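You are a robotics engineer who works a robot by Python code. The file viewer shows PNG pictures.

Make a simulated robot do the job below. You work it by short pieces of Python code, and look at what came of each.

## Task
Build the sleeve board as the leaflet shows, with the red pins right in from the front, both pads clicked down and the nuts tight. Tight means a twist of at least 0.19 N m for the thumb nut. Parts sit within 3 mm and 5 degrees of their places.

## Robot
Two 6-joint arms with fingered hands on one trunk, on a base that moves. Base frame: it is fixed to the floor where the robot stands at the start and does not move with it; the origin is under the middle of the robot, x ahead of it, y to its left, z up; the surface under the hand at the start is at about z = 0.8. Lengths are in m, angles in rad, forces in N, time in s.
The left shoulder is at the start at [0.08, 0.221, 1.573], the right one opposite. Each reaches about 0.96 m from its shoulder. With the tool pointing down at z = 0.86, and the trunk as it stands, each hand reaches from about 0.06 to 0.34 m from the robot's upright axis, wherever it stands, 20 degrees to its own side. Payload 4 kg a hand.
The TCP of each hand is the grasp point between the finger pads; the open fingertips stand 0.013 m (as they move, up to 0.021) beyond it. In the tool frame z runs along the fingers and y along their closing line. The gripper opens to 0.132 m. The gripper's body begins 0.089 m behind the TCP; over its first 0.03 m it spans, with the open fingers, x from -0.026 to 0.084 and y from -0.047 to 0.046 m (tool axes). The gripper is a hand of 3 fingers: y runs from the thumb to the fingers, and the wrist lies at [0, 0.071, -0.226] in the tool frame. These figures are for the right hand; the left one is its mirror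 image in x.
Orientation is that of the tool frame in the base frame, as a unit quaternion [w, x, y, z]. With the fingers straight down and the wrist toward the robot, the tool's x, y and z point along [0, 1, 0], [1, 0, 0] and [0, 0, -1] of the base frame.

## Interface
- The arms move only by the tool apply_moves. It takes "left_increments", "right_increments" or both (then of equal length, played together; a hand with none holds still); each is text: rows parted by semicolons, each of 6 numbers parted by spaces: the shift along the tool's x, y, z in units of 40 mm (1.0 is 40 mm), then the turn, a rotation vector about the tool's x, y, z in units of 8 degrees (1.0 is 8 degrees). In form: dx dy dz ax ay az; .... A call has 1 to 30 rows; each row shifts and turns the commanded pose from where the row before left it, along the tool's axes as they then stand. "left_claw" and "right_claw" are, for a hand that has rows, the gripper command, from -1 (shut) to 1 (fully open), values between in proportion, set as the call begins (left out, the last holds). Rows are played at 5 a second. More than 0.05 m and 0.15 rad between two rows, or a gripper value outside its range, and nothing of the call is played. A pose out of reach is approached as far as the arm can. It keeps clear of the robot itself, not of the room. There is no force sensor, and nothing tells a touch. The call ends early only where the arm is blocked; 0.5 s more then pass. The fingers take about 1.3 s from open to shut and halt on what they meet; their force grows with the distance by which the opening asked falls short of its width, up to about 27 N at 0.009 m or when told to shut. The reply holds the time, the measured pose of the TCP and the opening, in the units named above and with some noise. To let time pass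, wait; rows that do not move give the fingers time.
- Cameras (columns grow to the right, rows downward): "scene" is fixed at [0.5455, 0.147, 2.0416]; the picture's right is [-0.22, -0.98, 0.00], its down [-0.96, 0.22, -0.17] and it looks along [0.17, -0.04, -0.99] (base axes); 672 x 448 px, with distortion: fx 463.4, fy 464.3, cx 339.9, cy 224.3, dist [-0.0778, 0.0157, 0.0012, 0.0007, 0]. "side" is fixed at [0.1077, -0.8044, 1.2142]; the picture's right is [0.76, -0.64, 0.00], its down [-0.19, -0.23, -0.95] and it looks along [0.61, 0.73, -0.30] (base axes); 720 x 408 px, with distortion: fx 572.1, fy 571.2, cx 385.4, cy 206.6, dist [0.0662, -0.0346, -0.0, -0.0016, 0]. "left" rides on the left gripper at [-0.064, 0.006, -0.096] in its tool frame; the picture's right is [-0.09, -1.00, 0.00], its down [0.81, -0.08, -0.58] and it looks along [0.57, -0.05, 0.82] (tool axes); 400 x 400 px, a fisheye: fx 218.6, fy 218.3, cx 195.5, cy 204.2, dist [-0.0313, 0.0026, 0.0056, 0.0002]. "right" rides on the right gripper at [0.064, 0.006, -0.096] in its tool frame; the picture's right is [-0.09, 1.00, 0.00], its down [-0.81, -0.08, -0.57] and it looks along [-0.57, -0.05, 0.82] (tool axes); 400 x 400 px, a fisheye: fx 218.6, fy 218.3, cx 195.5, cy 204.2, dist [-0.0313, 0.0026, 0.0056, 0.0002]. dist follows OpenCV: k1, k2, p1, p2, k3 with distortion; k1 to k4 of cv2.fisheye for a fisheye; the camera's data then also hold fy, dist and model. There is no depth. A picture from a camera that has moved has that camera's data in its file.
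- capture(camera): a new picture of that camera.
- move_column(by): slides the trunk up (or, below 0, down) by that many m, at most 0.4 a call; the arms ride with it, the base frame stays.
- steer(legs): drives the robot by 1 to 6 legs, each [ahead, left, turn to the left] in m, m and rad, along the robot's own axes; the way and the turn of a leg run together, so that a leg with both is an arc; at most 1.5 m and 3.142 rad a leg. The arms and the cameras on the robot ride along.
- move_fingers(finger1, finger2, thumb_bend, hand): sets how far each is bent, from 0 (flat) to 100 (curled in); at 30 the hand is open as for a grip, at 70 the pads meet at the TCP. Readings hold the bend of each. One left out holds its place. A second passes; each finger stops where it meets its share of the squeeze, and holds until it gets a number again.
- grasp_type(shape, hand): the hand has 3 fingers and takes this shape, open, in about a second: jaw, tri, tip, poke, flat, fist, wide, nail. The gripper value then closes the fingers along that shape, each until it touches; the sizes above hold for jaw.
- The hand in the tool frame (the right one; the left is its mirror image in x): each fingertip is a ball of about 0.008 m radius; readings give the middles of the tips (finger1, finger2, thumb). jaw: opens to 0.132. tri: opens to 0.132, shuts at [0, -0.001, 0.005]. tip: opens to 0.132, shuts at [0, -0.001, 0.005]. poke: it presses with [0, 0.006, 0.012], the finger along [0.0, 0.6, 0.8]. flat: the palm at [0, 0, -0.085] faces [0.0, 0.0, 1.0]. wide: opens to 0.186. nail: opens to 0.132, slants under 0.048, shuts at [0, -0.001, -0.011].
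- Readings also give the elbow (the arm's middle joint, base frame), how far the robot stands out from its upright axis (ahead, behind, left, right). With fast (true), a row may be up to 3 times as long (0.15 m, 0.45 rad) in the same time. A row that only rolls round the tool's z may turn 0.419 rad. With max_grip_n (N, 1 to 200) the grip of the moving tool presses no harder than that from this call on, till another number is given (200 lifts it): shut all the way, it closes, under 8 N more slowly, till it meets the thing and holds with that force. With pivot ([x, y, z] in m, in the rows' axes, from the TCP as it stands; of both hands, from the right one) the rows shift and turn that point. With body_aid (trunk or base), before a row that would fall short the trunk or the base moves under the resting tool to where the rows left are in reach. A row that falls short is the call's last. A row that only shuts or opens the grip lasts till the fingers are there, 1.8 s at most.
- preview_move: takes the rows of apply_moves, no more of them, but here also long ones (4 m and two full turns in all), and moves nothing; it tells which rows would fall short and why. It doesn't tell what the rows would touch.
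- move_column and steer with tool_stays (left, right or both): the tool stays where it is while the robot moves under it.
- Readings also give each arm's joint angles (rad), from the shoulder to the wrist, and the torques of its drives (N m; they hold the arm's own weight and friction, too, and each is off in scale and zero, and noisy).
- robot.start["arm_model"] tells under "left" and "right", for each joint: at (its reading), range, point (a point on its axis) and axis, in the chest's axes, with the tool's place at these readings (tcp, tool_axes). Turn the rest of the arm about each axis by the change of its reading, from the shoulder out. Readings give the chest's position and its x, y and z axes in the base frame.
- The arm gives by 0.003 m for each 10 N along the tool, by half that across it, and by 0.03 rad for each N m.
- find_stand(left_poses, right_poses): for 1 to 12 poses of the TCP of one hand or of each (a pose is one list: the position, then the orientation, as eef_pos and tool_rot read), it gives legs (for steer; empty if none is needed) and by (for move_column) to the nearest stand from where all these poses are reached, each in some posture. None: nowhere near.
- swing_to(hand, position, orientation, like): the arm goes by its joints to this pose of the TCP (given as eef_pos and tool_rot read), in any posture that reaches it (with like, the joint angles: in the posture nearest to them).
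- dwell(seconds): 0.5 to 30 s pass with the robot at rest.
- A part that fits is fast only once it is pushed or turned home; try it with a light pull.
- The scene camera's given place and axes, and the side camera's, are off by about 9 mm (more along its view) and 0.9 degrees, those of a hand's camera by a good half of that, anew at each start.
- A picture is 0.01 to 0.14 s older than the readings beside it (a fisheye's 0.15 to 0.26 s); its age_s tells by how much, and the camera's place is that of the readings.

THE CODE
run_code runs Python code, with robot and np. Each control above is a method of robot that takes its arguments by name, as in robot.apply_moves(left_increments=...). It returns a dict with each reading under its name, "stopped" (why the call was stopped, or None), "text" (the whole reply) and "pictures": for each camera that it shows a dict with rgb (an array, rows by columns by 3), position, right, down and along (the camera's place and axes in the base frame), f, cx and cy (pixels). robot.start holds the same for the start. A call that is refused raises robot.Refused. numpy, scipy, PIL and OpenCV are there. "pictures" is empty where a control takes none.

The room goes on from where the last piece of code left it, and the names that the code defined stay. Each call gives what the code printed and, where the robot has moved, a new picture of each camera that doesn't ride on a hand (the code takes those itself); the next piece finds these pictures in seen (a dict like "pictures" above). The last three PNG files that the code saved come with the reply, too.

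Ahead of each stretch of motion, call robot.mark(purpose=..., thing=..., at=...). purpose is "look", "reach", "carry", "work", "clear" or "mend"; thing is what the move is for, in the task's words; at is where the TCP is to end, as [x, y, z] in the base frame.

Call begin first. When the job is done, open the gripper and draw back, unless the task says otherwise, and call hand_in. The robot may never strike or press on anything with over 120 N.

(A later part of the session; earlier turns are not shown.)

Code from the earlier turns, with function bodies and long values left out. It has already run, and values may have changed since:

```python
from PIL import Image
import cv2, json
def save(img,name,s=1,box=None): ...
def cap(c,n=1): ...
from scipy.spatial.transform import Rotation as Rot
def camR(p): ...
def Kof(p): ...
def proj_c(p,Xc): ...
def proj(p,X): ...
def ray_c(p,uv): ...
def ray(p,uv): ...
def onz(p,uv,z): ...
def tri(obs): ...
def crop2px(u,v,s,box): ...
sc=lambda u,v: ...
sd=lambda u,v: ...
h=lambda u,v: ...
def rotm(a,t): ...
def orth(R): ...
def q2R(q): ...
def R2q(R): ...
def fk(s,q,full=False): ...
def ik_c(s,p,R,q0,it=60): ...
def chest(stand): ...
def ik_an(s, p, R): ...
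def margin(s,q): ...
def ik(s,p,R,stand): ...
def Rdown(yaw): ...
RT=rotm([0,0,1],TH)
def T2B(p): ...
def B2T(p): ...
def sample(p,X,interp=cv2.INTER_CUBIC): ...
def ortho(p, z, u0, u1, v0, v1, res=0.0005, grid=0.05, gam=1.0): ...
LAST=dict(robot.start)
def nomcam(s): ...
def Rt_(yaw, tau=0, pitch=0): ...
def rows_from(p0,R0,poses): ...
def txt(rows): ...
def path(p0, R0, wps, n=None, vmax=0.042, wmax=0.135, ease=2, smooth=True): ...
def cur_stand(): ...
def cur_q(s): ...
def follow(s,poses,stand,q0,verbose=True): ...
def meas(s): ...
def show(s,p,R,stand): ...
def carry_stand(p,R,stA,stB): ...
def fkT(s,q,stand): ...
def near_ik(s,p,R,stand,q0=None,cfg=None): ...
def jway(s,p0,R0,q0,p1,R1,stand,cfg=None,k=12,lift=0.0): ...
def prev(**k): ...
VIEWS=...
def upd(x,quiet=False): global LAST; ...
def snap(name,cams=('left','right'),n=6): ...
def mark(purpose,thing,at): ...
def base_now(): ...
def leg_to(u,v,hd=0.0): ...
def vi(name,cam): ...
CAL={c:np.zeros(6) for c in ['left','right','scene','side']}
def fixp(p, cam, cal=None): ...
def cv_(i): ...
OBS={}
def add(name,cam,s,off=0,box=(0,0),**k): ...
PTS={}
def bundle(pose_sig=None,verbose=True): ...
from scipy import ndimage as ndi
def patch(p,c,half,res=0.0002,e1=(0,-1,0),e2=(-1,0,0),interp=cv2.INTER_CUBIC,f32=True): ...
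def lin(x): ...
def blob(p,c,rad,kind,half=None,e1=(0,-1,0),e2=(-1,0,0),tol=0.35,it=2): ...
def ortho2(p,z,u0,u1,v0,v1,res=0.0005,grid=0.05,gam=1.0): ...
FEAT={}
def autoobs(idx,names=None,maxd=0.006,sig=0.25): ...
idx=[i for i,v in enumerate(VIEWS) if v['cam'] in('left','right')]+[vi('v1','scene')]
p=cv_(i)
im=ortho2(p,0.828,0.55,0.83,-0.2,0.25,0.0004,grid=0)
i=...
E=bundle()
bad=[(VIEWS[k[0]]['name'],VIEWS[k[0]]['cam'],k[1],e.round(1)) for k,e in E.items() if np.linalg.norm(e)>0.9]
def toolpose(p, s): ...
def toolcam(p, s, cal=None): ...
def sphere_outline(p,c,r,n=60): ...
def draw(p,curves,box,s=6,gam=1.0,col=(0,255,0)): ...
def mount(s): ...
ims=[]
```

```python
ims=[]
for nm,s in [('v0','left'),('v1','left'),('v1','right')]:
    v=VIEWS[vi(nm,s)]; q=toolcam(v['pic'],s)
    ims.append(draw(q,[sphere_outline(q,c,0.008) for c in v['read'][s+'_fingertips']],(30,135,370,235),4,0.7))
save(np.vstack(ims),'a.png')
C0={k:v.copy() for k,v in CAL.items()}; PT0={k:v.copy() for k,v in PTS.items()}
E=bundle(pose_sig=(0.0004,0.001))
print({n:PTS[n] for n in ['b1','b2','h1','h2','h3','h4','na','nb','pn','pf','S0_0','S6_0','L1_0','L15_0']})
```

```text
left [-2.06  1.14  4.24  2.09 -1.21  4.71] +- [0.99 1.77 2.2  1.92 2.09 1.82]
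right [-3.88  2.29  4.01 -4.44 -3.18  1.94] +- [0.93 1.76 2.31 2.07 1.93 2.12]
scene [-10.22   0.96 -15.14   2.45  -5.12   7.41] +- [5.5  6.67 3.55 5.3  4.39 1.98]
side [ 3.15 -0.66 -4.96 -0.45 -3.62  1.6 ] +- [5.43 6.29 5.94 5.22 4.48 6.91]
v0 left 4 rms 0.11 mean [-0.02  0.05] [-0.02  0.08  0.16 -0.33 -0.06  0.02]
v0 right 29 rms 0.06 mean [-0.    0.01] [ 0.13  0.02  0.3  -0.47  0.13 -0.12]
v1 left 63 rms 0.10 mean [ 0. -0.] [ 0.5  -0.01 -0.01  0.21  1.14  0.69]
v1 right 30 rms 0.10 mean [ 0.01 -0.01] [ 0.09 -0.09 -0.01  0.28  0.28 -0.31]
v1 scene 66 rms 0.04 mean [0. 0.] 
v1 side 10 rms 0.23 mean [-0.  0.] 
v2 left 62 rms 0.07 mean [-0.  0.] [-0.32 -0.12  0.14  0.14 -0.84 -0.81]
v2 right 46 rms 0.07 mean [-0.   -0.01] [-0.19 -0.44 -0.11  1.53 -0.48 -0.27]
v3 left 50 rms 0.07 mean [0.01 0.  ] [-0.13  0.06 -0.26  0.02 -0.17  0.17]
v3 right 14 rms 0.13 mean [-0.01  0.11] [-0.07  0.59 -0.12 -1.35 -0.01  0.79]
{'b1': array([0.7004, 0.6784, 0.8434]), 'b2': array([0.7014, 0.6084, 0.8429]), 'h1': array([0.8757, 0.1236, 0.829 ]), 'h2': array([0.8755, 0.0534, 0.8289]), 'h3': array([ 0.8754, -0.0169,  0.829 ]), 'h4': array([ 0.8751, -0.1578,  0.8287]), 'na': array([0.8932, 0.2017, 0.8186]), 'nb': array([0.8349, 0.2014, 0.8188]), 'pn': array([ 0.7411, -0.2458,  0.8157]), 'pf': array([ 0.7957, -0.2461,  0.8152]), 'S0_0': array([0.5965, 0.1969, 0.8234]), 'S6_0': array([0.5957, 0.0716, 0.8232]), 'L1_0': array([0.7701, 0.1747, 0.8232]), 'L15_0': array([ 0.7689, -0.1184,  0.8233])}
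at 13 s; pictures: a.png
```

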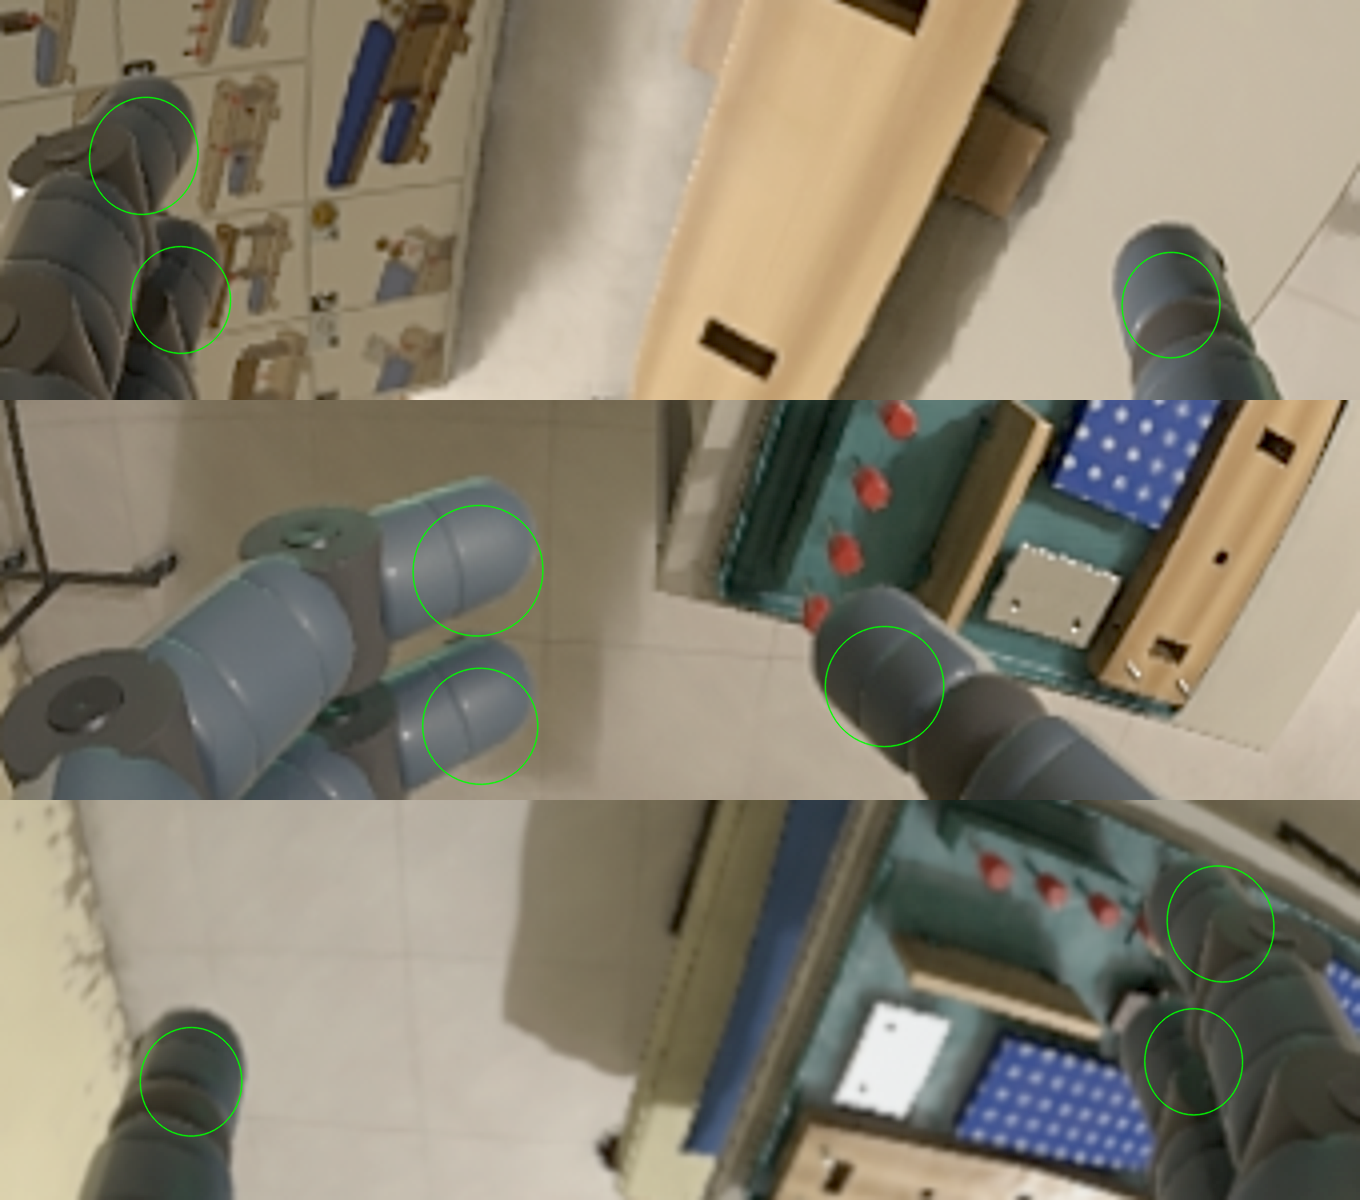

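```python
TOBS=[]
def addtip(nm,s,k,u,v,sig=0.8):
    i=vi(nm,s); TOBS.append((i,s,np.array(VIEWS[i]['read'][s+'_fingertips'][k]),np.array(crop2px(u,v,4,(30,135))),sig))
addtip('v0','left',0,143,131); addtip('v0','left',1,170,270); addtip('v0','left',2,1167,279)
addtip('v1','left',0,474,140); addtip('v1','left',1,480,291); addtip('v1','left',2,872,247)
addtip('v1','right',0,1197,111); addtip('v1','right',1,1165,246); addtip('v1','right',2,189,264)
DV={}   # per-view pose correction
def cv_(i): return fixp(VIEWS[i]['pic'],VIEWS[i]['cam'],CAL[VIEWS[i]['cam']]+DV.get(i,0))
def bundle(pose_sig=(0.0005,0.0012),verbose=True,showv=None):
    names=sorted({n for (i,n) in OBS})
    cnt={n:0 for n in names}
    for (i,n) in OBS: cnt[n]+=1
    names=[n for n in names if cnt[n]>=2]
    for n in names:
        if n not in PTS: PTS[n]=tri([(cv_(i),o[0]) for (i,m),o in OBS.items() if m==n])[0]
    cams=list(CAL); ni={n:k for k,n in enumerate(names)}; vs=sorted({i for (i,n) in OBS if n in ni})
    by={i:[] for i in vs}
    for (j,n),o in OBS.items():
        if n in ni: by[j].append((ni[n],o[0],o[1]))
    by={i:(np.array([a[0] for a in b]),np.array([a[1] for a in b]),np.array([a[2] for a in b])) for i,b in by.items()}
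    hv=[i for i in vs if VIEWS[i]['cam'] in('left','right')]; N=len(names); o3=24+3*N
    x=np.r_[np.concatenate([CAL[c] for c in cams]),np.concatenate([PTS[n] for n in names]),np.concatenate([DV.get(i,np.zeros(6)) for i in hv])]
    M=len(x); pri=np.zeros(M)
    for j,c in enumerate(cams): pri[6*j:6*j+6]=1/(np.r_[0.003,0.003,0.006,[0.006]*3] if c in('left','right') else np.r_[[0.009]*3,[0.015]*3])**2
    pri[o3:]=np.tile(1/np.r_[[pose_sig[0]]*3,[pose_sig[1]]*3]**2,len(hv))
    for it in range(8):
        H=np.diag(pri+1e-6); g=pri*x; d={}
        X=x[24:o3].reshape(-1,3)
        for i in vs:
            c=VIEWS[i]['cam']; ci=6*cams.index(c); k=x[ci:ci+6].copy(); pic=VIEWS[i]['pic']
            if i in hv: k=k+x[o3+6*hv.index(i):][:6]
            ids,uv,sg=by[i]; p=fixp(pic,c,k); f0=proj(p,X[ids]); e=f0-uv; d[i]=e
            Jc=np.stack([(proj(fixp(pic,c,k+1e-6*np.eye(6)[a]),X[ids])-f0)/1e-6 for a in range(6)],-1)
            Jx=np.stack([(proj(p,X[ids]+1e-6*np.eye(3)[a])-f0)/1e-6 for a in range(3)],-1)
            w=1/sg**2/np.sqrt(1+(np.linalg.norm(e,axis=1)/sg/1.5)**2)
            for m in range(len(ids)):
                cols=list(range(ci,ci+6))+list(range(24+3*ids[m],27+3*ids[m])); J=np.c_[Jc[m],Jx[m]]
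                if i in hv: b=o3+6*hv.index(i); cols+=list(range(b,b+6)); J=np.c_[J,Jc[m]]
                H[np.ix_(cols,cols)]+=w[m]*J.T@J; g[cols]+=w[m]*J.T@e[m]
        te=[]
        for i,s,Xt,uv,sg in TOBS:
            ci=6*cams.index(s); k=x[ci:ci+6]; pic=VIEWS[i]['pic']; f0=proj(toolcam(pic,s,k),Xt)[0]
            J=np.stack([(proj(toolcam(pic,s,k+1e-6*np.eye(6)[a]),Xt)[0]-f0)/1e-6 for a in range(6)],-1)
            H[ci:ci+6,ci:ci+6]+=J.T@J/sg**2; g[ci:ci+6]+=J.T@(f0-uv)/sg**2; te.append(f0-uv)
        dx=-np.linalg.solve(H,g); x=x+dx
        if np.abs(dx).max()<2e-6: break
    sd_=np.sqrt(np.diag(np.linalg.inv(H)))
    for j,c in enumerate(cams):
        CAL[c]=x[6*j:6*j+6].copy()
        if verbose: print(c,(CAL[c]*1000).round(2),'+-',(sd_[6*j:6*j+6]*1000).round(2))
    global SD; SD={}
    for n in names: PTS[n]=x[24+3*ni[n]:][:3].copy(); SD[n]=sd_[24+3*ni[n]:][:3]
    for k,i in enumerate(hv): DV[i]=x[o3+6*k:][:6].copy()
    if verbose:
        for i in (vs if showv is None else vs[-showv:]): print(VIEWS[i]['name'],VIEWS[i]['cam'],len(d[i]),'rms %.2f'%np.sqrt((d[i]**2).mean()),(DV[i]*1000).round(2) if i in hv else '')
        if showv is None: print('tips',np.array(te).round(1).tolist())
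    return {(i,names[k]):e for i in vs for k,e in zip(by[i][0],d[i])}
E=bundle()
for n in ['b1','b2','h1','h2','h3','h4','na','nb','pn','pf','S0_0','S6_0','L1_0','L15_0']: print(n,PTS[n],SD[n]*1000)
```

```text
left [-0.83  0.22  6.58  2.18 -1.42  4.73] +- [0.32 0.27 0.42 1.47 1.57 1.29]
right [-1.57  2.3   5.62 -4.01 -6.6   0.67] +- [0.44 0.34 0.47 1.56 1.47 1.51]
scene [ -8.86   0.46 -11.54   2.49  -5.79   7.43] +- [4.92 6.65 2.22 5.29 3.98 1.53]
side [ 3.47 -1.68 -3.57 -2.87 -3.21  3.02] +- [5.28 6.11 5.77 5.09 4.28 6.75]
v0 left 4 rms 0.12 [-0.28 -0.12  0.04  0.33 -0.51 -0.23]
v0 right 29 rms 0.07 [-0.11 -0.56  0.31  0.18  0.01 -1.01]
v1 left 63 rms 0.09 [ 0.59 -0.07  0.03  0.19  1.31  0.49]
v1 right 30 rms 0.10 [ 0.12 -0.02 -0.03 -0.    0.44 -0.08]
v1 scene 66 rms 0.03 
v1 side 10 rms 0.27 
v2 left 62 rms 0.07 [-0.4  -0.17  0.16  0.12 -0.93 -1.01]
v2 right 46 rms 0.07 [-0.27 -0.5  -0.13  1.4  -0.64 -0.2 ]
v3 left 50 rms 0.06 [-0.3   0.15 -0.56 -0.29 -0.16  0.03]
v3 right 14 rms 0.15 [-0.5   0.64 -0.07 -1.39 -0.77  1.15]
tips [[0.2, -1.8], [1.9, -0.2], [-1.1, 0.1], [-0.1, -0.8], [-1.4, 0.8], [1.1, 2.2], [-0.5, 0.2], [1.4, 0.5], [0.6, 0.1]]
b1 [0.7012 0.6774 0.8414] [1.2775 2.389  2.6542]
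b2 [0.7021 0.6074 0.8411] [1.1424 2.0429 2.4914]
h1 [0.8763 0.1232 0.8272] [1.0934 0.6723 1.445 ]
h2 [0.8761 0.0531 0.827 ] [0.8822 0.6404 1.1722]
h3 [ 0.8759 -0.0171  0.8271] [0.7826 0.5928 1.0522]
h4 [ 0.8756 -0.1576  0.8271] [0.9124 0.6768 1.1686]
na [0.8941 0.2014 0.8158] [1.2014 0.703  1.8424]
nb [0.8358 0.2012 0.8161] [0.9783 0.6186 1.6802]
pn [ 0.7418 -0.2454  0.8144] [0.6255 0.5552 0.9582]
pf [ 0.7963 -0.2457  0.8138] [0.7357 0.5937 1.0248]
S0_0 [0.5975 0.1965 0.8213] [0.4659 0.5995 1.4711]
S6_0 [0.5968 0.0713 0.8215] [0.4031 0.4694 1.055 ]
L1_0 [0.771  0.1742 0.8211] [0.7645 0.5458 1.2923]
L15_0 [ 0.7696 -0.1183  0.8218] [0.5232 0.4782 0.8502]
at 13 s; pictures: none, as the robot has not moved
```

```python
ims=[ortho2(cv_(vi(*k)),0.828,0.545,0.655,-0.09,0.06,0.00025,grid=0.02) for k in [('v2','left'),('v3','left'),('v0','right'),('v2','right')]]
save(np.vstack([np.hstack(ims[:2]),np.hstack(ims[2:])]),'a.png')
def vert(p,c,e1,half,res=0.00025,grid=0.01,gam=1.0):
    # vertical plane through c; picture right = e1, down = -z
    im,X,uv=patch(p,c,half,res,e1,(0,0,-1)); im=np.clip(im,0,255)
    im=np.ascontiguousarray((255*(im/255.)**gam).astype(np.uint8))
    if grid:
        zz=X[:,0,2]; ax=int(np.argmax(np.abs(e1))); aa=X[0,:,ax]
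        for z in np.arange(np.ceil(zz.min()/grid)*grid,zz.max(),grid):
            y=int(np.argmin(np.abs(zz-z))); im[y,::6]=(255,255,0); cv2.putText(im,'%.3f'%z,(2,y-2),0,0.35,(255,255,255),1)
        for k,a in enumerate(np.arange(np.ceil(aa.min()/grid)*grid,aa.max(),grid)):
            x=int(np.argmin(np.abs(aa-a))); im[::6,x]=(255,255,0)
            if k%2==0: cv2.putText(im,'%.3f'%a,(x+2,12),0,0.35,(255,255,255),1)
    return im
save(cv_(vi('v1','side')),'b.png',8,(290,235,450,390))
```

```text
at 13 s; pictures: a.png, b.png
```

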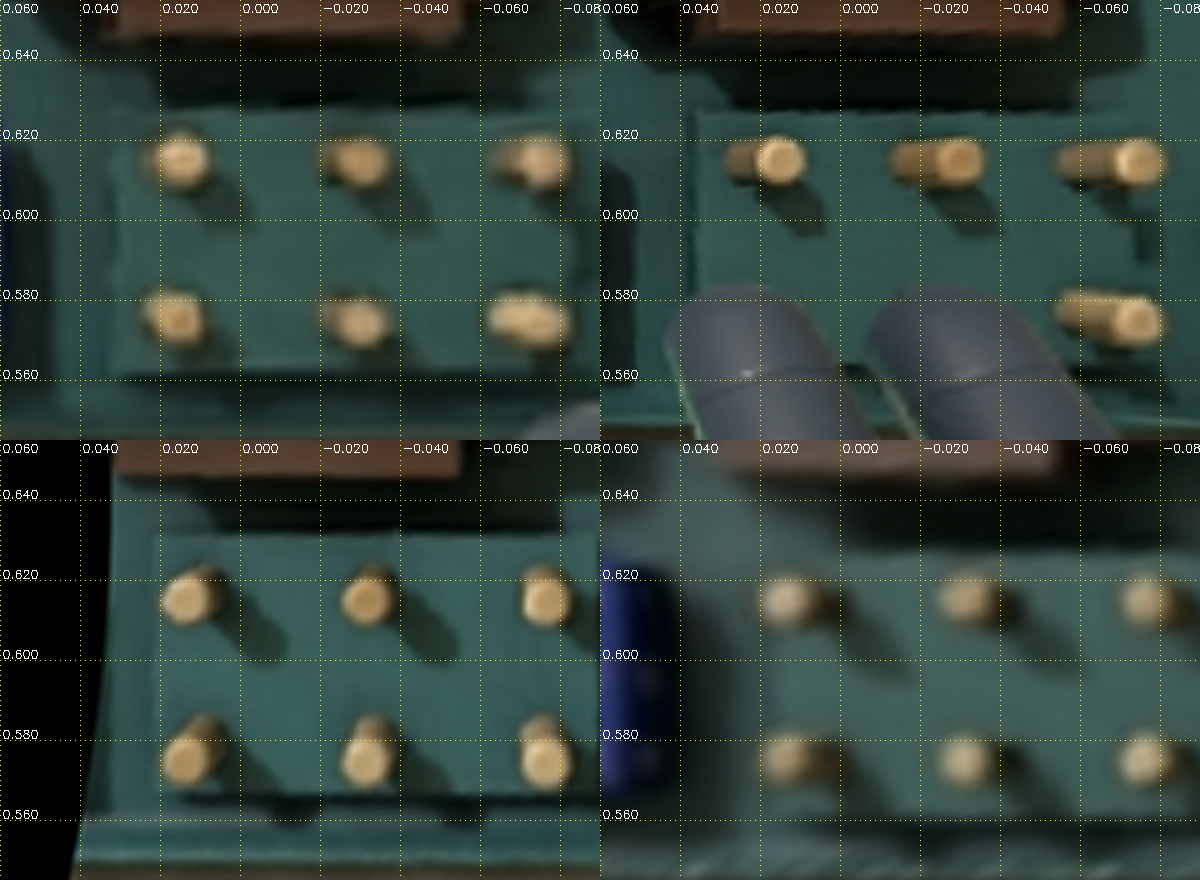

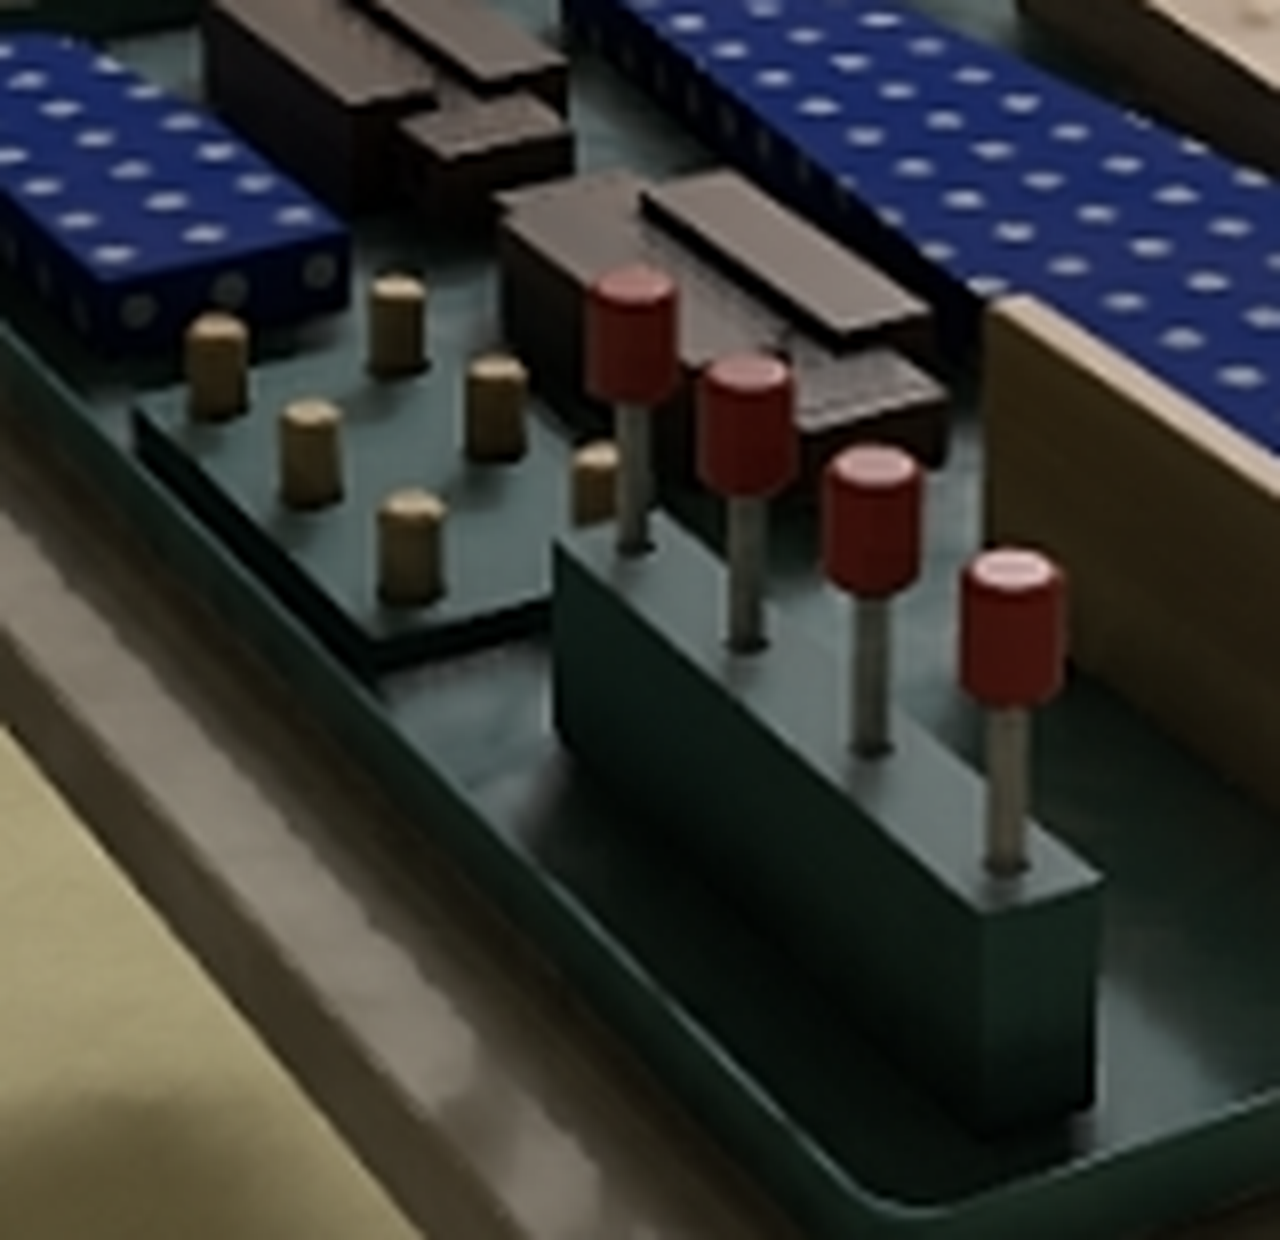

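```python
def onplane(p,uv,c,n):
    v=ray(p,uv); n=np.array(n,float); t=((np.array(c)-p['position'])@n)/(v@n); return p['position']+v*t[:,None]
q=toolcam(VIEWS[vi('v1','left')]['pic'],'left')
c4=lambda u,v:crop2px(u,v,4,(30,135))
print('finger DIP',onplane(q,[c4(310,137)],[-0.0215,0,0],[1,0,0]),'PIP',onplane(q,[c4(85,303)],[-0.0225,0,0],[1,0,0]))
print('thumb DIP',onplane(q,[(545/2,445/2)],[0,0,0],[1,0,0]),'IP',onplane(q,[(661/2,497/2)],[-0.011,0,0],[1,0,0]))
q=toolcam(VIEWS[vi('v0','left')]['pic'],'left')
print('open finger DIP',onplane(q,[h(115,435)],[-0.0215,0,0],[1,0,0]),'PIP',onplane(q,[h(65,548)],[-0.0225,0,0],[1,0,0]))
print('open thumb DIP',onplane(q,[h(820,550)],[0,0,0],[1,0,0]),'IP',onplane(q,[h(868,648)],[-0.011,0,0],[1,0,0]))
Dv=cv_(vi('v1','side')); s8=lambda u,v:crop2px(u,v,8,(290,235))
def vline(p,uv,xy):
    v=ray(p,uv)[0]; d=np.array(xy)-p['position'][:2]; t=d@v[:2]/(v[:2]@v[:2]); X=p['position']+t*v; return X
for nm,uv,xy in [('dowel top',(411,498),(0.575,-0.0755)),('dowel foot',(411,593),(0.575,-0.0755)),('pin top',(1011,567),(0.5965,-0.247)),('head low',(1011,692),(0.5965,-0.247)),('pin foot',(1007,868),(0.5965,-0.247)),('pad corner top',(108,285),(0.568,0.061)),('pad corner low',(108,358),(0.568,0.061))]:
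    print(nm,vline(Dv,[s8(*uv)],xy))
ims=[ortho2(cv_(vi(*k)),0.885,0.56,0.71,-0.29,-0.08,0.00033,grid=0.02) for k in [('v3','right'),('v0','right'),('v2','right'),('v1','left')]]
save(np.vstack([np.hstack(ims[:2]),np.hstack(ims[2:])]),'a.png')
ims=[ortho2(cv_(vi(*k)),0.825,0.63,0.75,-0.09,0.23,0.00025,grid=0.02,gam=0.7) for k in [('v3','left'),('v2','left')]]
save(np.vstack(ims),'b.png')
```

```text
finger DIP [[-0.0215  0.039  -0.015 ]] PIP [[-0.0225  0.0479 -0.0461]]
thumb DIP [[ 0.     -0.0357 -0.0155]] IP [[-0.011  -0.0496 -0.0437]]
open finger DIP [[-0.0215  0.0676 -0.0208]] PIP [[-0.0225  0.0554 -0.0515]]
open thumb DIP [[ 0.     -0.0727 -0.0108]] IP [[-0.011  -0.0553 -0.0496]]
dowel top [ 0.575  -0.0755  0.8302]
dowel foot [ 0.5746 -0.0753  0.8106]
pin top [ 0.5961 -0.2467  0.887 ]
head low [ 0.5963 -0.2469  0.8656]
pin foot [ 0.5961 -0.2467  0.8348]
pad corner top [0.5699 0.0603 0.8224]
pad corner low [0.5692 0.0605 0.8057]
at 13 s; pictures: a.png, b.png
```

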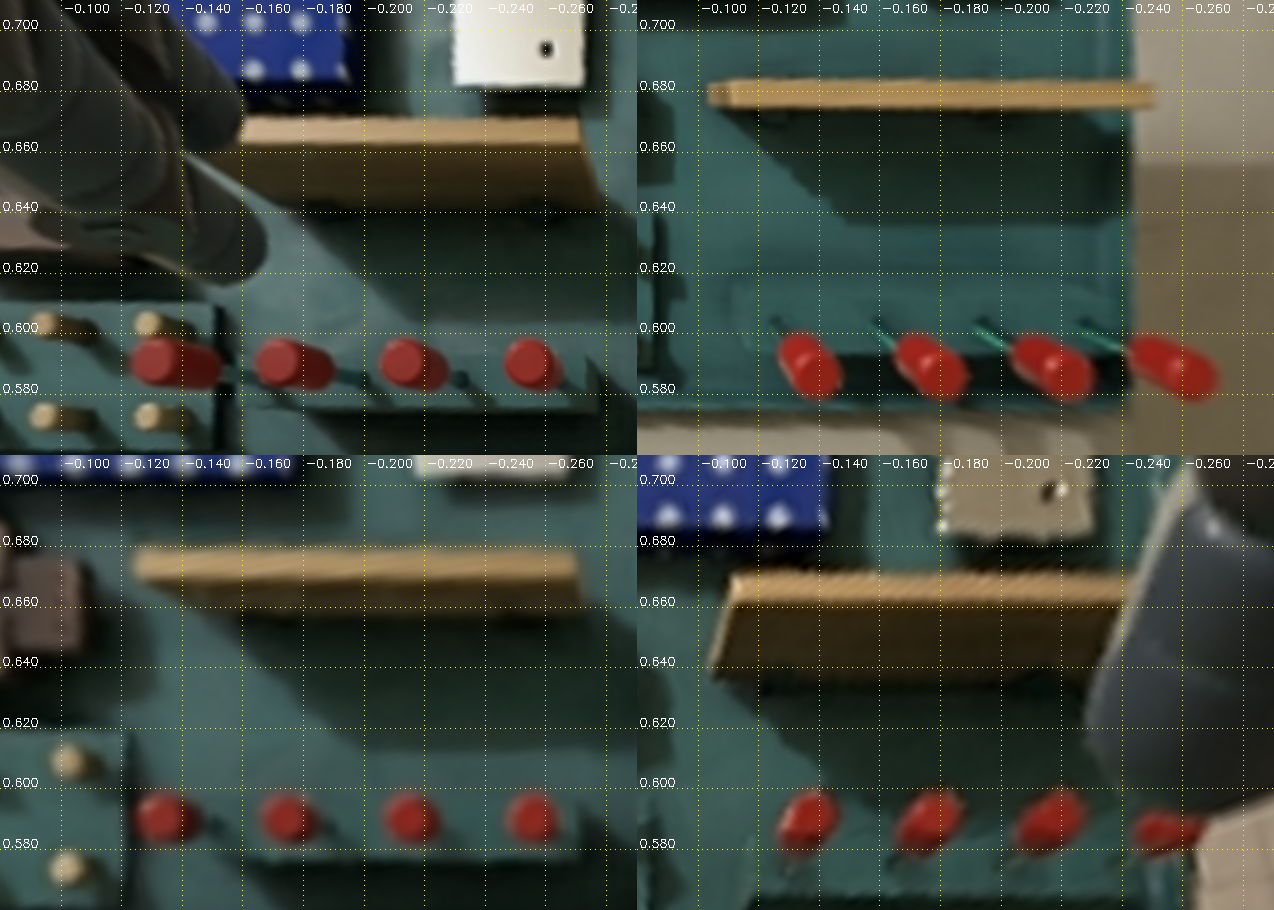

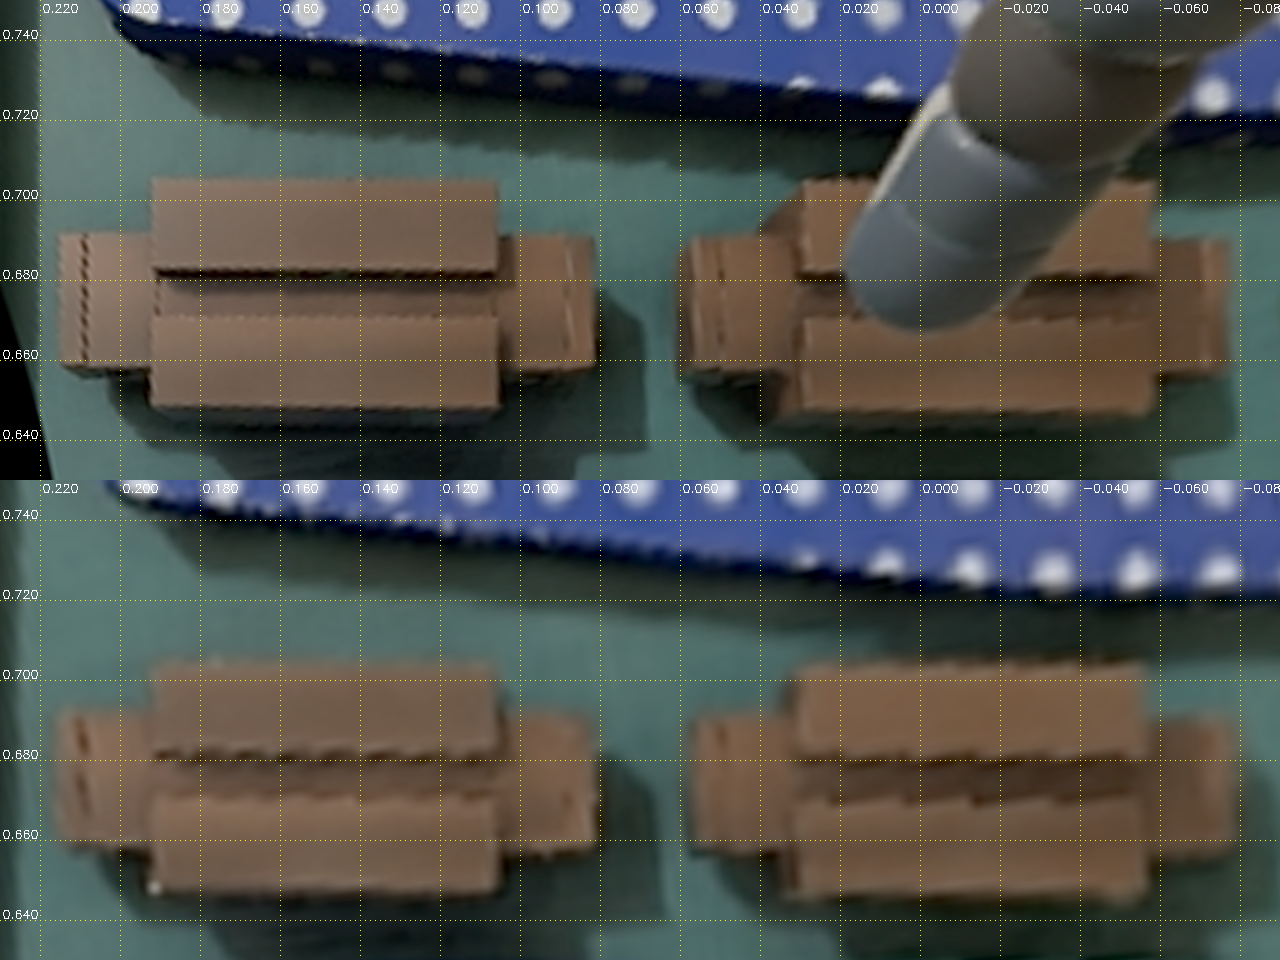

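```python
EST={}
def avgpose(ps,ws=None):
    ws=np.ones(len(ps)) if ws is None else np.array(ws,float)
    return np.average([p for p,R in ps],0,ws),Rot.from_matrix(np.array([R for p,R in ps])).mean(ws).as_matrix()
def est(s):
    if s in EST: return EST[s]
    p=robot.capture(camera=s)['pictures'][s]
    return avgpose([meas(s),toolpose(p,s)])
def viewpose(i):
    s=VIEWS[i]['cam']; c=cv_(i); t=toolcam(VIEWS[i]['pic'],s); R=camR(c)@camR(t).T
    return c['position']-R@t['position'],R
def claw_of(w): return float(np.clip(2*w/0.132-1,-1,1))
def plan(s,wps,n=None,start=None,**k):
    p0,R0=start or est(s); PP=path(p0,R0,wps,n=n,**k); return rows_from(p0,R0,PP),PP
def play(rows,claws={},check=True,**k):
    a={s+'_increments':txt(r) for s,r in rows.items()}
    if check:
        x=robot.preview_move(**a)
        if 'every row is in reach' not in x['text']: print(x['text']); raise Exception('not in reach')
    a.update({s+'_claw':c for s,c in claws.items() if c is not None})
    x=upd(robot.apply_moves(**a,**k))
    for s in rows: EST.pop(s,None)
    return x
def rv(Ra,Rb): return np.degrees(Rot.from_matrix(Ra@Rb.T).as_rotvec())
def report(s,tp=None,tR=None):
    p,R=est(s)
    print(s,'t',LAST['clock'],'p',p.round(4),'' if tp is None else 'err mm %s deg %s'%(((p-tp)*1000).round(1),rv(R,tR).round(2)),'w',LAST[s+'_grip_width'],'tips',LAST[s+'_fingertips'],'q',cur_q(s).round(2))
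def go(s,wps,claw=None,n=None,force=None,hold=0,**k):
    rows,PP=plan(s,wps,n,**k)
    if hold: rows=np.r_[rows,np.zeros((hold,6))]
    x=play({s:rows},{s:claw},**({'max_grip_n':force} if force else {}))
    report(s,np.array(wps[-1][0]),wps[-1][1]); return x
Rg=Rt_(200); D1=np.array([0.615,0.0145,0.828])
tp=D1-Rg@np.array([0,0.003,0]); 
mark('reach','dowel',tp)
x=go('left',[(tp+[0,0,0.027],Rg)],claw=claw_of(0.026))
print(x['pictures'].keys())
if 'left' in x['pictures']: print(toolpose(x['pictures']['left'],'left')[0],meas('left')[0])
V=snap('v4',('left',)); print(toolpose(V['left'],'left')[0],meas('left')[0])
save(V['left'],'a.png',2.5)
```

```text
left t 15.9 p [0.6187 0.0163 0.8538] err mm [ 0.8  0.8 -1.2] deg [ 0.06 -0.    0.05] w 0.0261 tips [[-0.0121, 0.0206, 0.0042], [0.0128, 0.0205, 0.0045], [-0.0001, -0.0225, 0.004]] q [-1.03  0.52  1.35 -0.69 -1.68 -1.91]
dict_keys([])
[0.619  0.0157 0.8538] [0.6183 0.017  0.8539]
at 16 s; pictures: scene, side, a.png
```

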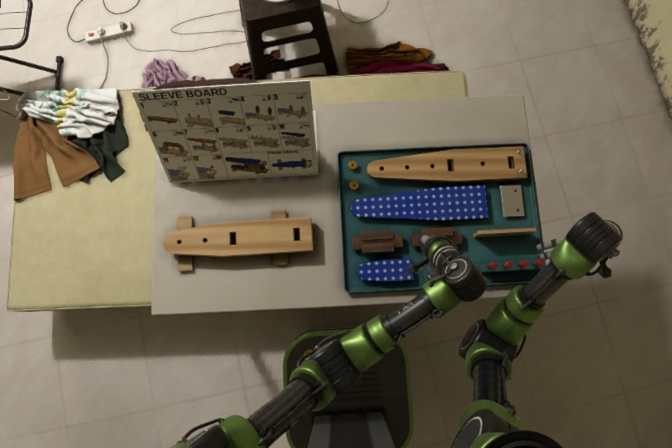

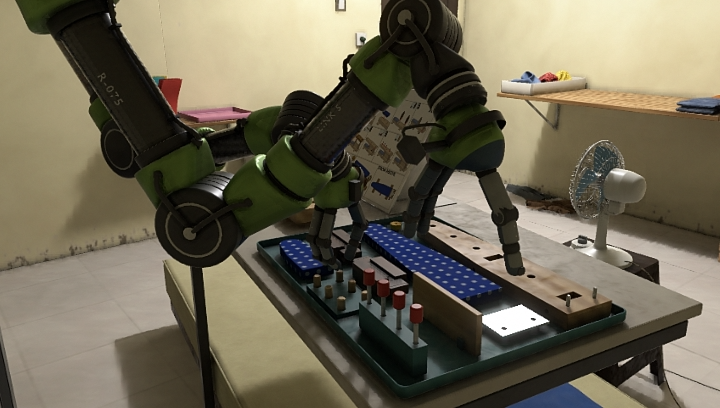

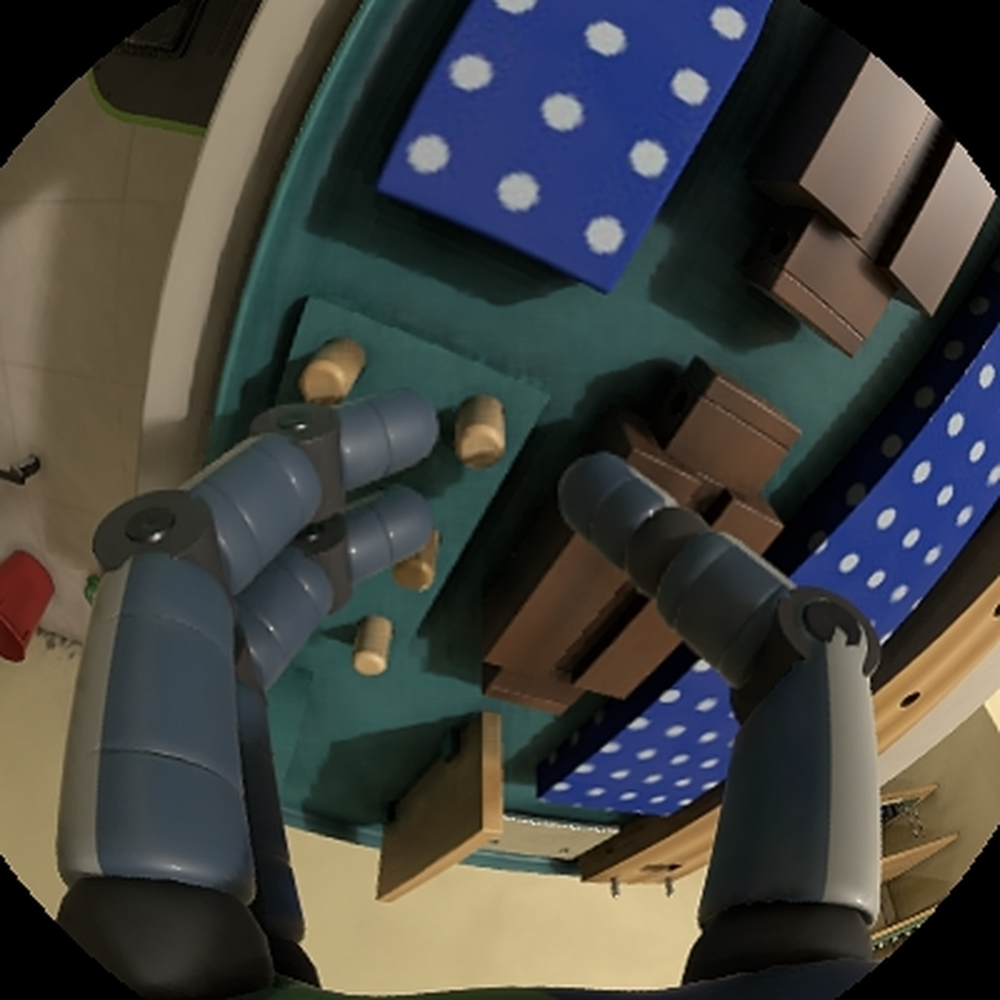

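```python
i4=vi('v4','left'); autoobs([i4],maxd=0.004); E=bundle(showv=2)
def seg(a,b,n=12,m=0.1):
    t=np.linspace(m,1-m,n)[:,None]; a=np.array(a,float); b=np.array(b,float); return a+(b-a)*t
def circ(c,ax,r,a0=0,a1=360,n=24,ref=None):
    ax=np.array(ax,float)/np.linalg.norm(ax); e=np.array([0.31,0.57,0.23]) if ref is None else np.array(ref,float); e=e-ax*(e@ax); e/=np.linalg.norm(e); f=np.cross(ax,e)
    t=np.radians(np.linspace(a0,a1,n))[:,None]; return np.array(c,float)+r*(np.cos(t)*e+np.sin(t)*f)
def cyl_sides(p,a,b,r,n=8,m=0.05):
    a=np.array(a,float); b=np.array(b,float); ax=(b-a)/np.linalg.norm(b-a); d=p['position']-a; d-=ax*(d@ax); L=np.linalg.norm(d); d/=L; f=np.cross(ax,d); c=r/L; s_=np.sqrt(1-c*c)
    return [seg(a+r*(c*d+k*s_*f),b+r*(c*d+k*s_*f),n,m) for k in(-1,1)]
def findedge(p,uv,nrm,rng,chan=None,sign=0):
    t=np.arange(-rng-1,rng+1.01,0.125); tg=np.stack([-nrm[:,1],nrm[:,0]],1)
    img=p['rgb'].astype(np.float32)
    if chan is not None: img=chan(img).astype(np.float32)[...,None]
    pr=0
    for o in(-0.7,0,0.7):
        q=(uv[:,None]+t[None,:,None]*nrm[:,None]+o*tg[:,None]).astype(np.float32)
        pr=pr+cv2.remap(img,q[...,0],q[...,1],cv2.INTER_CUBIC).reshape(len(uv),len(t),-1)/3
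    g=ndi.gaussian_filter1d(pr,4,axis=1,order=1,mode='nearest')*8
    mag=np.linalg.norm(g,axis=2) if not sign else np.maximum(0,sign*g.sum(2))
    ok=np.abs(t)<=rng; wt=np.exp(-0.5*(t/(rng*0.9))**2)
    pk=(mag>=np.roll(mag,1,1))&(mag>=np.roll(mag,-1,1))&ok
    k=np.argmax(mag*wt*pk,1); r=np.arange(len(uv)); m0=mag[r,k]*pk[r,k]
    a=mag[r,np.maximum(k-1,0)]; b=mag[r,np.minimum(k+1,len(t)-1)]; off=np.clip(0.5*(a-b)/np.minimum(a-2*mag[r,k]+b,-1e-6),-1,1)
    return t[k]+off*0.125,m0
def fitedges(cams,model,x0,sig0,rngs=(3,2,1.5,1.2),thr=5,chan=None,verbose=True,sigpx=0.35):
    # model(x,k,cam) -> list of polylines
    x=np.array(x0,float); x0=x.copy(); sig0=np.array(sig0,float)
    for rng in rngs:
        tg=[]
        for k,p in enumerate(cams):
            cs=model(x,k,p); uvs=[proj(p,c) for c in cs]; uv=np.vstack(uvs); T=np.vstack([np.gradient(u,axis=0) for u in uvs]); T/=np.linalg.norm(T,axis=1)[:,None]+1e-9
            nr=np.stack([T[:,1],-T[:,0]],1); d,m=findedge(p,uv,nr,rng,chan)
            H,W=p['rgb'].shape[:2]; ins=(uv.min(1)>2)&(uv[:,0]<W-3)&(uv[:,1]<H-3)
            if p['model']=='fisheye': ins&=np.hypot(uv[:,0]-p['cx'],uv[:,1]-p['cy'])<226
            tg.append((uv+d[:,None]*nr,nr,(m>thr)*ins*np.minimum(1,m/(3*thr))))
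        def res(y):
            r=[(((proj(p,np.vstack(model(y,k,p)))-tg[k][0])*tg[k][1]).sum(1)*tg[k][2])/sigpx for k,p in enumerate(cams)]
            return np.concatenate(r)
        for it in range(6):
            r=res(x); J=np.stack([(res(x+np.eye(len(x))[a]*sig0[a]*1e-3)-r)/(sig0[a]*1e-3) for a in range(len(x))],1)
            w=1/(1+(r/(1.2*max(1,rng/1.5)))**2); Hh=J.T@(J*w[:,None])+np.diag(1/sig0**2)
            x=x-np.linalg.solve(Hh,J.T@(w*r)+(x-x0)/sig0**2)
    sd_=np.sqrt(np.diag(np.linalg.inv(Hh))); used=np.concatenate([t[2] for t in tg])>0
    if verbose: print('fit',x.round(5),'sd*1e3',(sd_*1000).round(2),'n',used.sum(),'/',len(used),'med %.2f'%np.median(np.abs(r[used])*sigpx))
    return x
def view_fit(cams,model,x,pad=12,size=500,gam=0.8,extra=None):
    ims=[]
    for k,p in enumerate(cams):
        cs=model(x,k,p)+(extra(x,k,p) if extra else []); uv=proj(p,np.vstack(cs)); c=(uv.max(0)+uv.min(0))/2; hw=int((uv.max(0)-uv.min(0)).max()/2+pad)
        box=(int(c[0])-hw,int(c[1])-hw,int(c[0])+hw,int(c[1])+hw); s_=max(1,int(np.ceil(size/(2*hw))))
        ims.append(cv2.resize(draw(p,cs,box,s_,gam),(size,size),interpolation=cv2.INTER_AREA))
    return np.hstack(ims)
def dowel_model(x,k,p):
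    top=x[:3]; r=x[3]; z=np.array([0,0,1.]); d=p['position']-top
    cs=cyl_sides(p,top-z*0.002,top-z*0.017,r,8)
    cs.append(circ(top-z*0.0015,z,r,110,250,10,ref=d))
    cs.append(circ(top-z*x[4],z,r,-70,70,10,ref=d))
    return cs
cams=[cv_(i4),cv_(vi('v3','left')),cv_(vi('v0','right'))]
xd=fitedges(cams,dowel_model,[0.615,0.0145,0.828,0.006,0.019],[0.003,0.003,0.003,0.0005,0.002])
save(view_fit(cams,dowel_model,xd,size=450),'a.png')
print(viewpose(i4),est('left'))
```

```text
v4 left 7; 
left [-1.07  0.11  6.68  1.93 -0.28  5.03] +- [0.31 0.26 0.41 1.4  1.54 1.28]
right [-1.62  2.26  5.44 -4.96 -6.11  1.32] +- [0.44 0.34 0.46 1.52 1.44 1.48]
scene [ -8.63   0.49 -10.32   2.83  -5.63   6.99] +- [4.9  6.62 2.2  5.28 3.97 1.53]
side [ 3.2  -2.18 -3.22 -2.76 -2.82  1.98] +- [5.27 6.09 5.76 5.09 4.28 6.74]
v3 right 14 rms 0.13 [-0.46  0.84 -0.09 -1.76 -0.68  1.2 ]
v4 left 7 rms 0.08 [-0.98 -1.14  0.32  0.47 -0.59 -0.56]
fit [0.6151 0.0134 0.8274 0.006  0.0177] sd*1e3 [0.06 0.1  0.29 0.06 0.43] n 98 / 108 med 0.24
(array([0.6177, 0.0159, 0.8528]), array([[ 0.3443, -0.9389, -0.0009],
       [-0.9389, -0.3443,  0.002 ],
       [-0.0022,  0.0002, -1.    ]])) (array([0.6187, 0.0163, 0.8538]), array([[ 0.3429, -0.9394,  0.    ],
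       [-0.9394, -0.3429,  0.001 ],
       [-0.0009, -0.0003, -1.    ]]))
at 16 s; pictures: a.png
```

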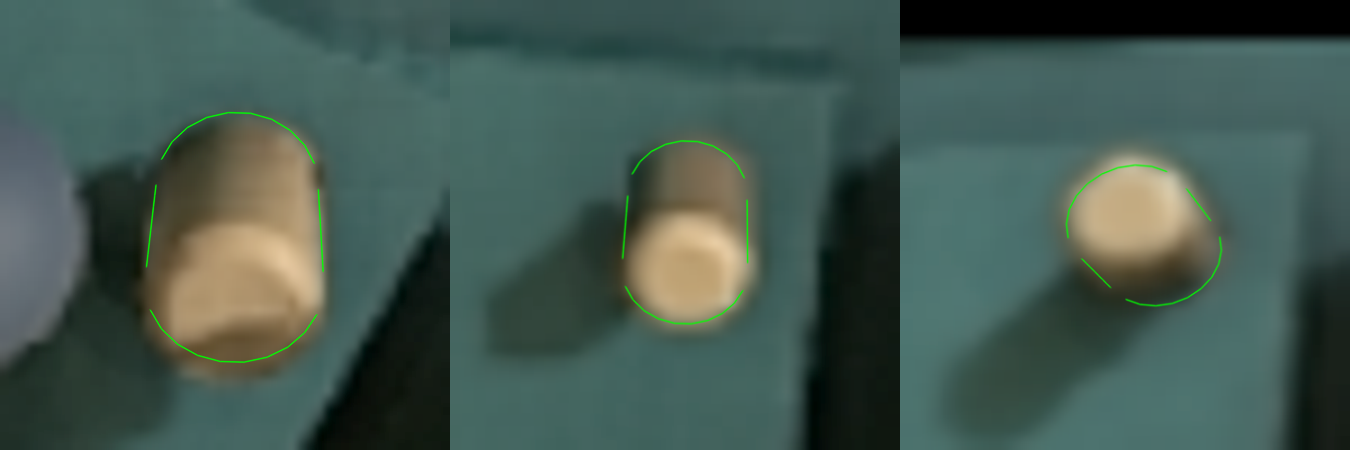

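```python
woodch=lambda im:(im[...,0]-0.5*im[...,1]-0.5*im[...,2])*1.5+0.15*im[...,0]
xd=fitedges(cams,dowel_model,[0.615,0.0135,0.8285,0.006,0.019],[0.003,0.003,0.003,0.0003,0.002],chan=woodch,thr=3)
save(view_fit(cams,dowel_model,xd,size=450),'a.png')
pv,Rv=viewpose(i4); print(Rv.T@(xd[:3]-pv))
```

```text
fit [0.6152 0.0135 0.8293 0.006  0.0188] sd*1e3 [0.06 0.1  0.27 0.05 0.42] n 104 / 108 med 0.25
[0.0015 0.0032 0.0235]
at 16 s; pictures: a.png
```

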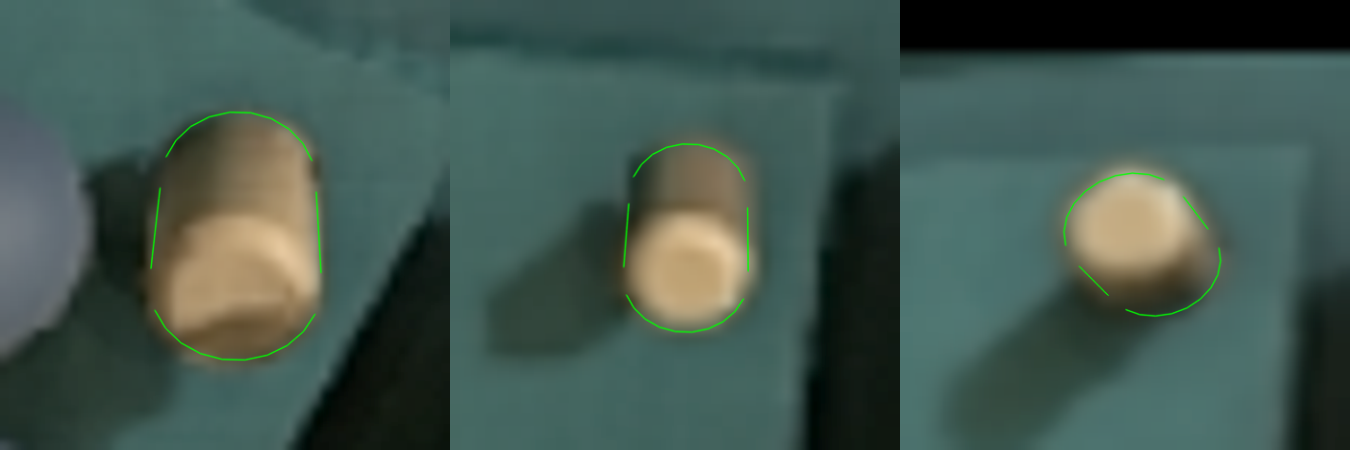

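```python
EST['left']=viewpose(i4)
DW=xd[:3].copy()
tp=DW-Rg@np.array([0,0.003,-0.0005])
x=go('left',[(tp,Rg)],n=3)
V=snap('v5',('left',)); i5=vi('v5','left'); autoobs([i5],maxd=0.004); E=bundle(showv=2)
pv,Rv=viewpose(i5); print(pv,Rv.T@(DW-pv))
save(draw(cv_(i5),dowel_model(xd,0,cv_(i5)),(120,120,280,260),6),'a.png')
```

```text
left t 16.9 p [0.6178 0.015  0.8302] err mm [-0.3  0.5  1.4] deg [ 0.08 -0.06  0.05] w 0.0261 tips [[-0.0121, 0.0206, 0.0042], [0.0128, 0.0205, 0.0045], [-0.0001, -0.0225, 0.004]] q [-1.03  0.52  1.28 -0.69 -1.62 -1.87]
v5 left 16; 
left [-0.89  0.28  6.82  2.95 -1.22  4.82] +- [0.3  0.25 0.4  1.34 1.49 1.26]
right [-1.73  2.29  5.41 -4.59 -5.53  1.35] +- [0.44 0.34 0.46 1.5  1.42 1.47]
scene [-8.37  0.73 -9.7   2.83 -5.69  7.42] +- [4.88 6.61 2.16 5.27 3.96 1.52]
side [ 2.44 -2.06 -2.51 -2.56 -2.4   1.53] +- [5.26 6.08 5.75 5.08 4.27 6.72]
v4 left 7 rms 0.12 [-1.25 -1.53  0.48  0.58 -0.82 -0.7 ]
v5 left 16 rms 0.12 [ 0.98  0.38  0.62  0.7  -0.22 -0.35]
[0.6188 0.0143 0.8296] [-0.0005  0.0036  0.0003]
at 17 s; pictures: scene, side, a.png
```

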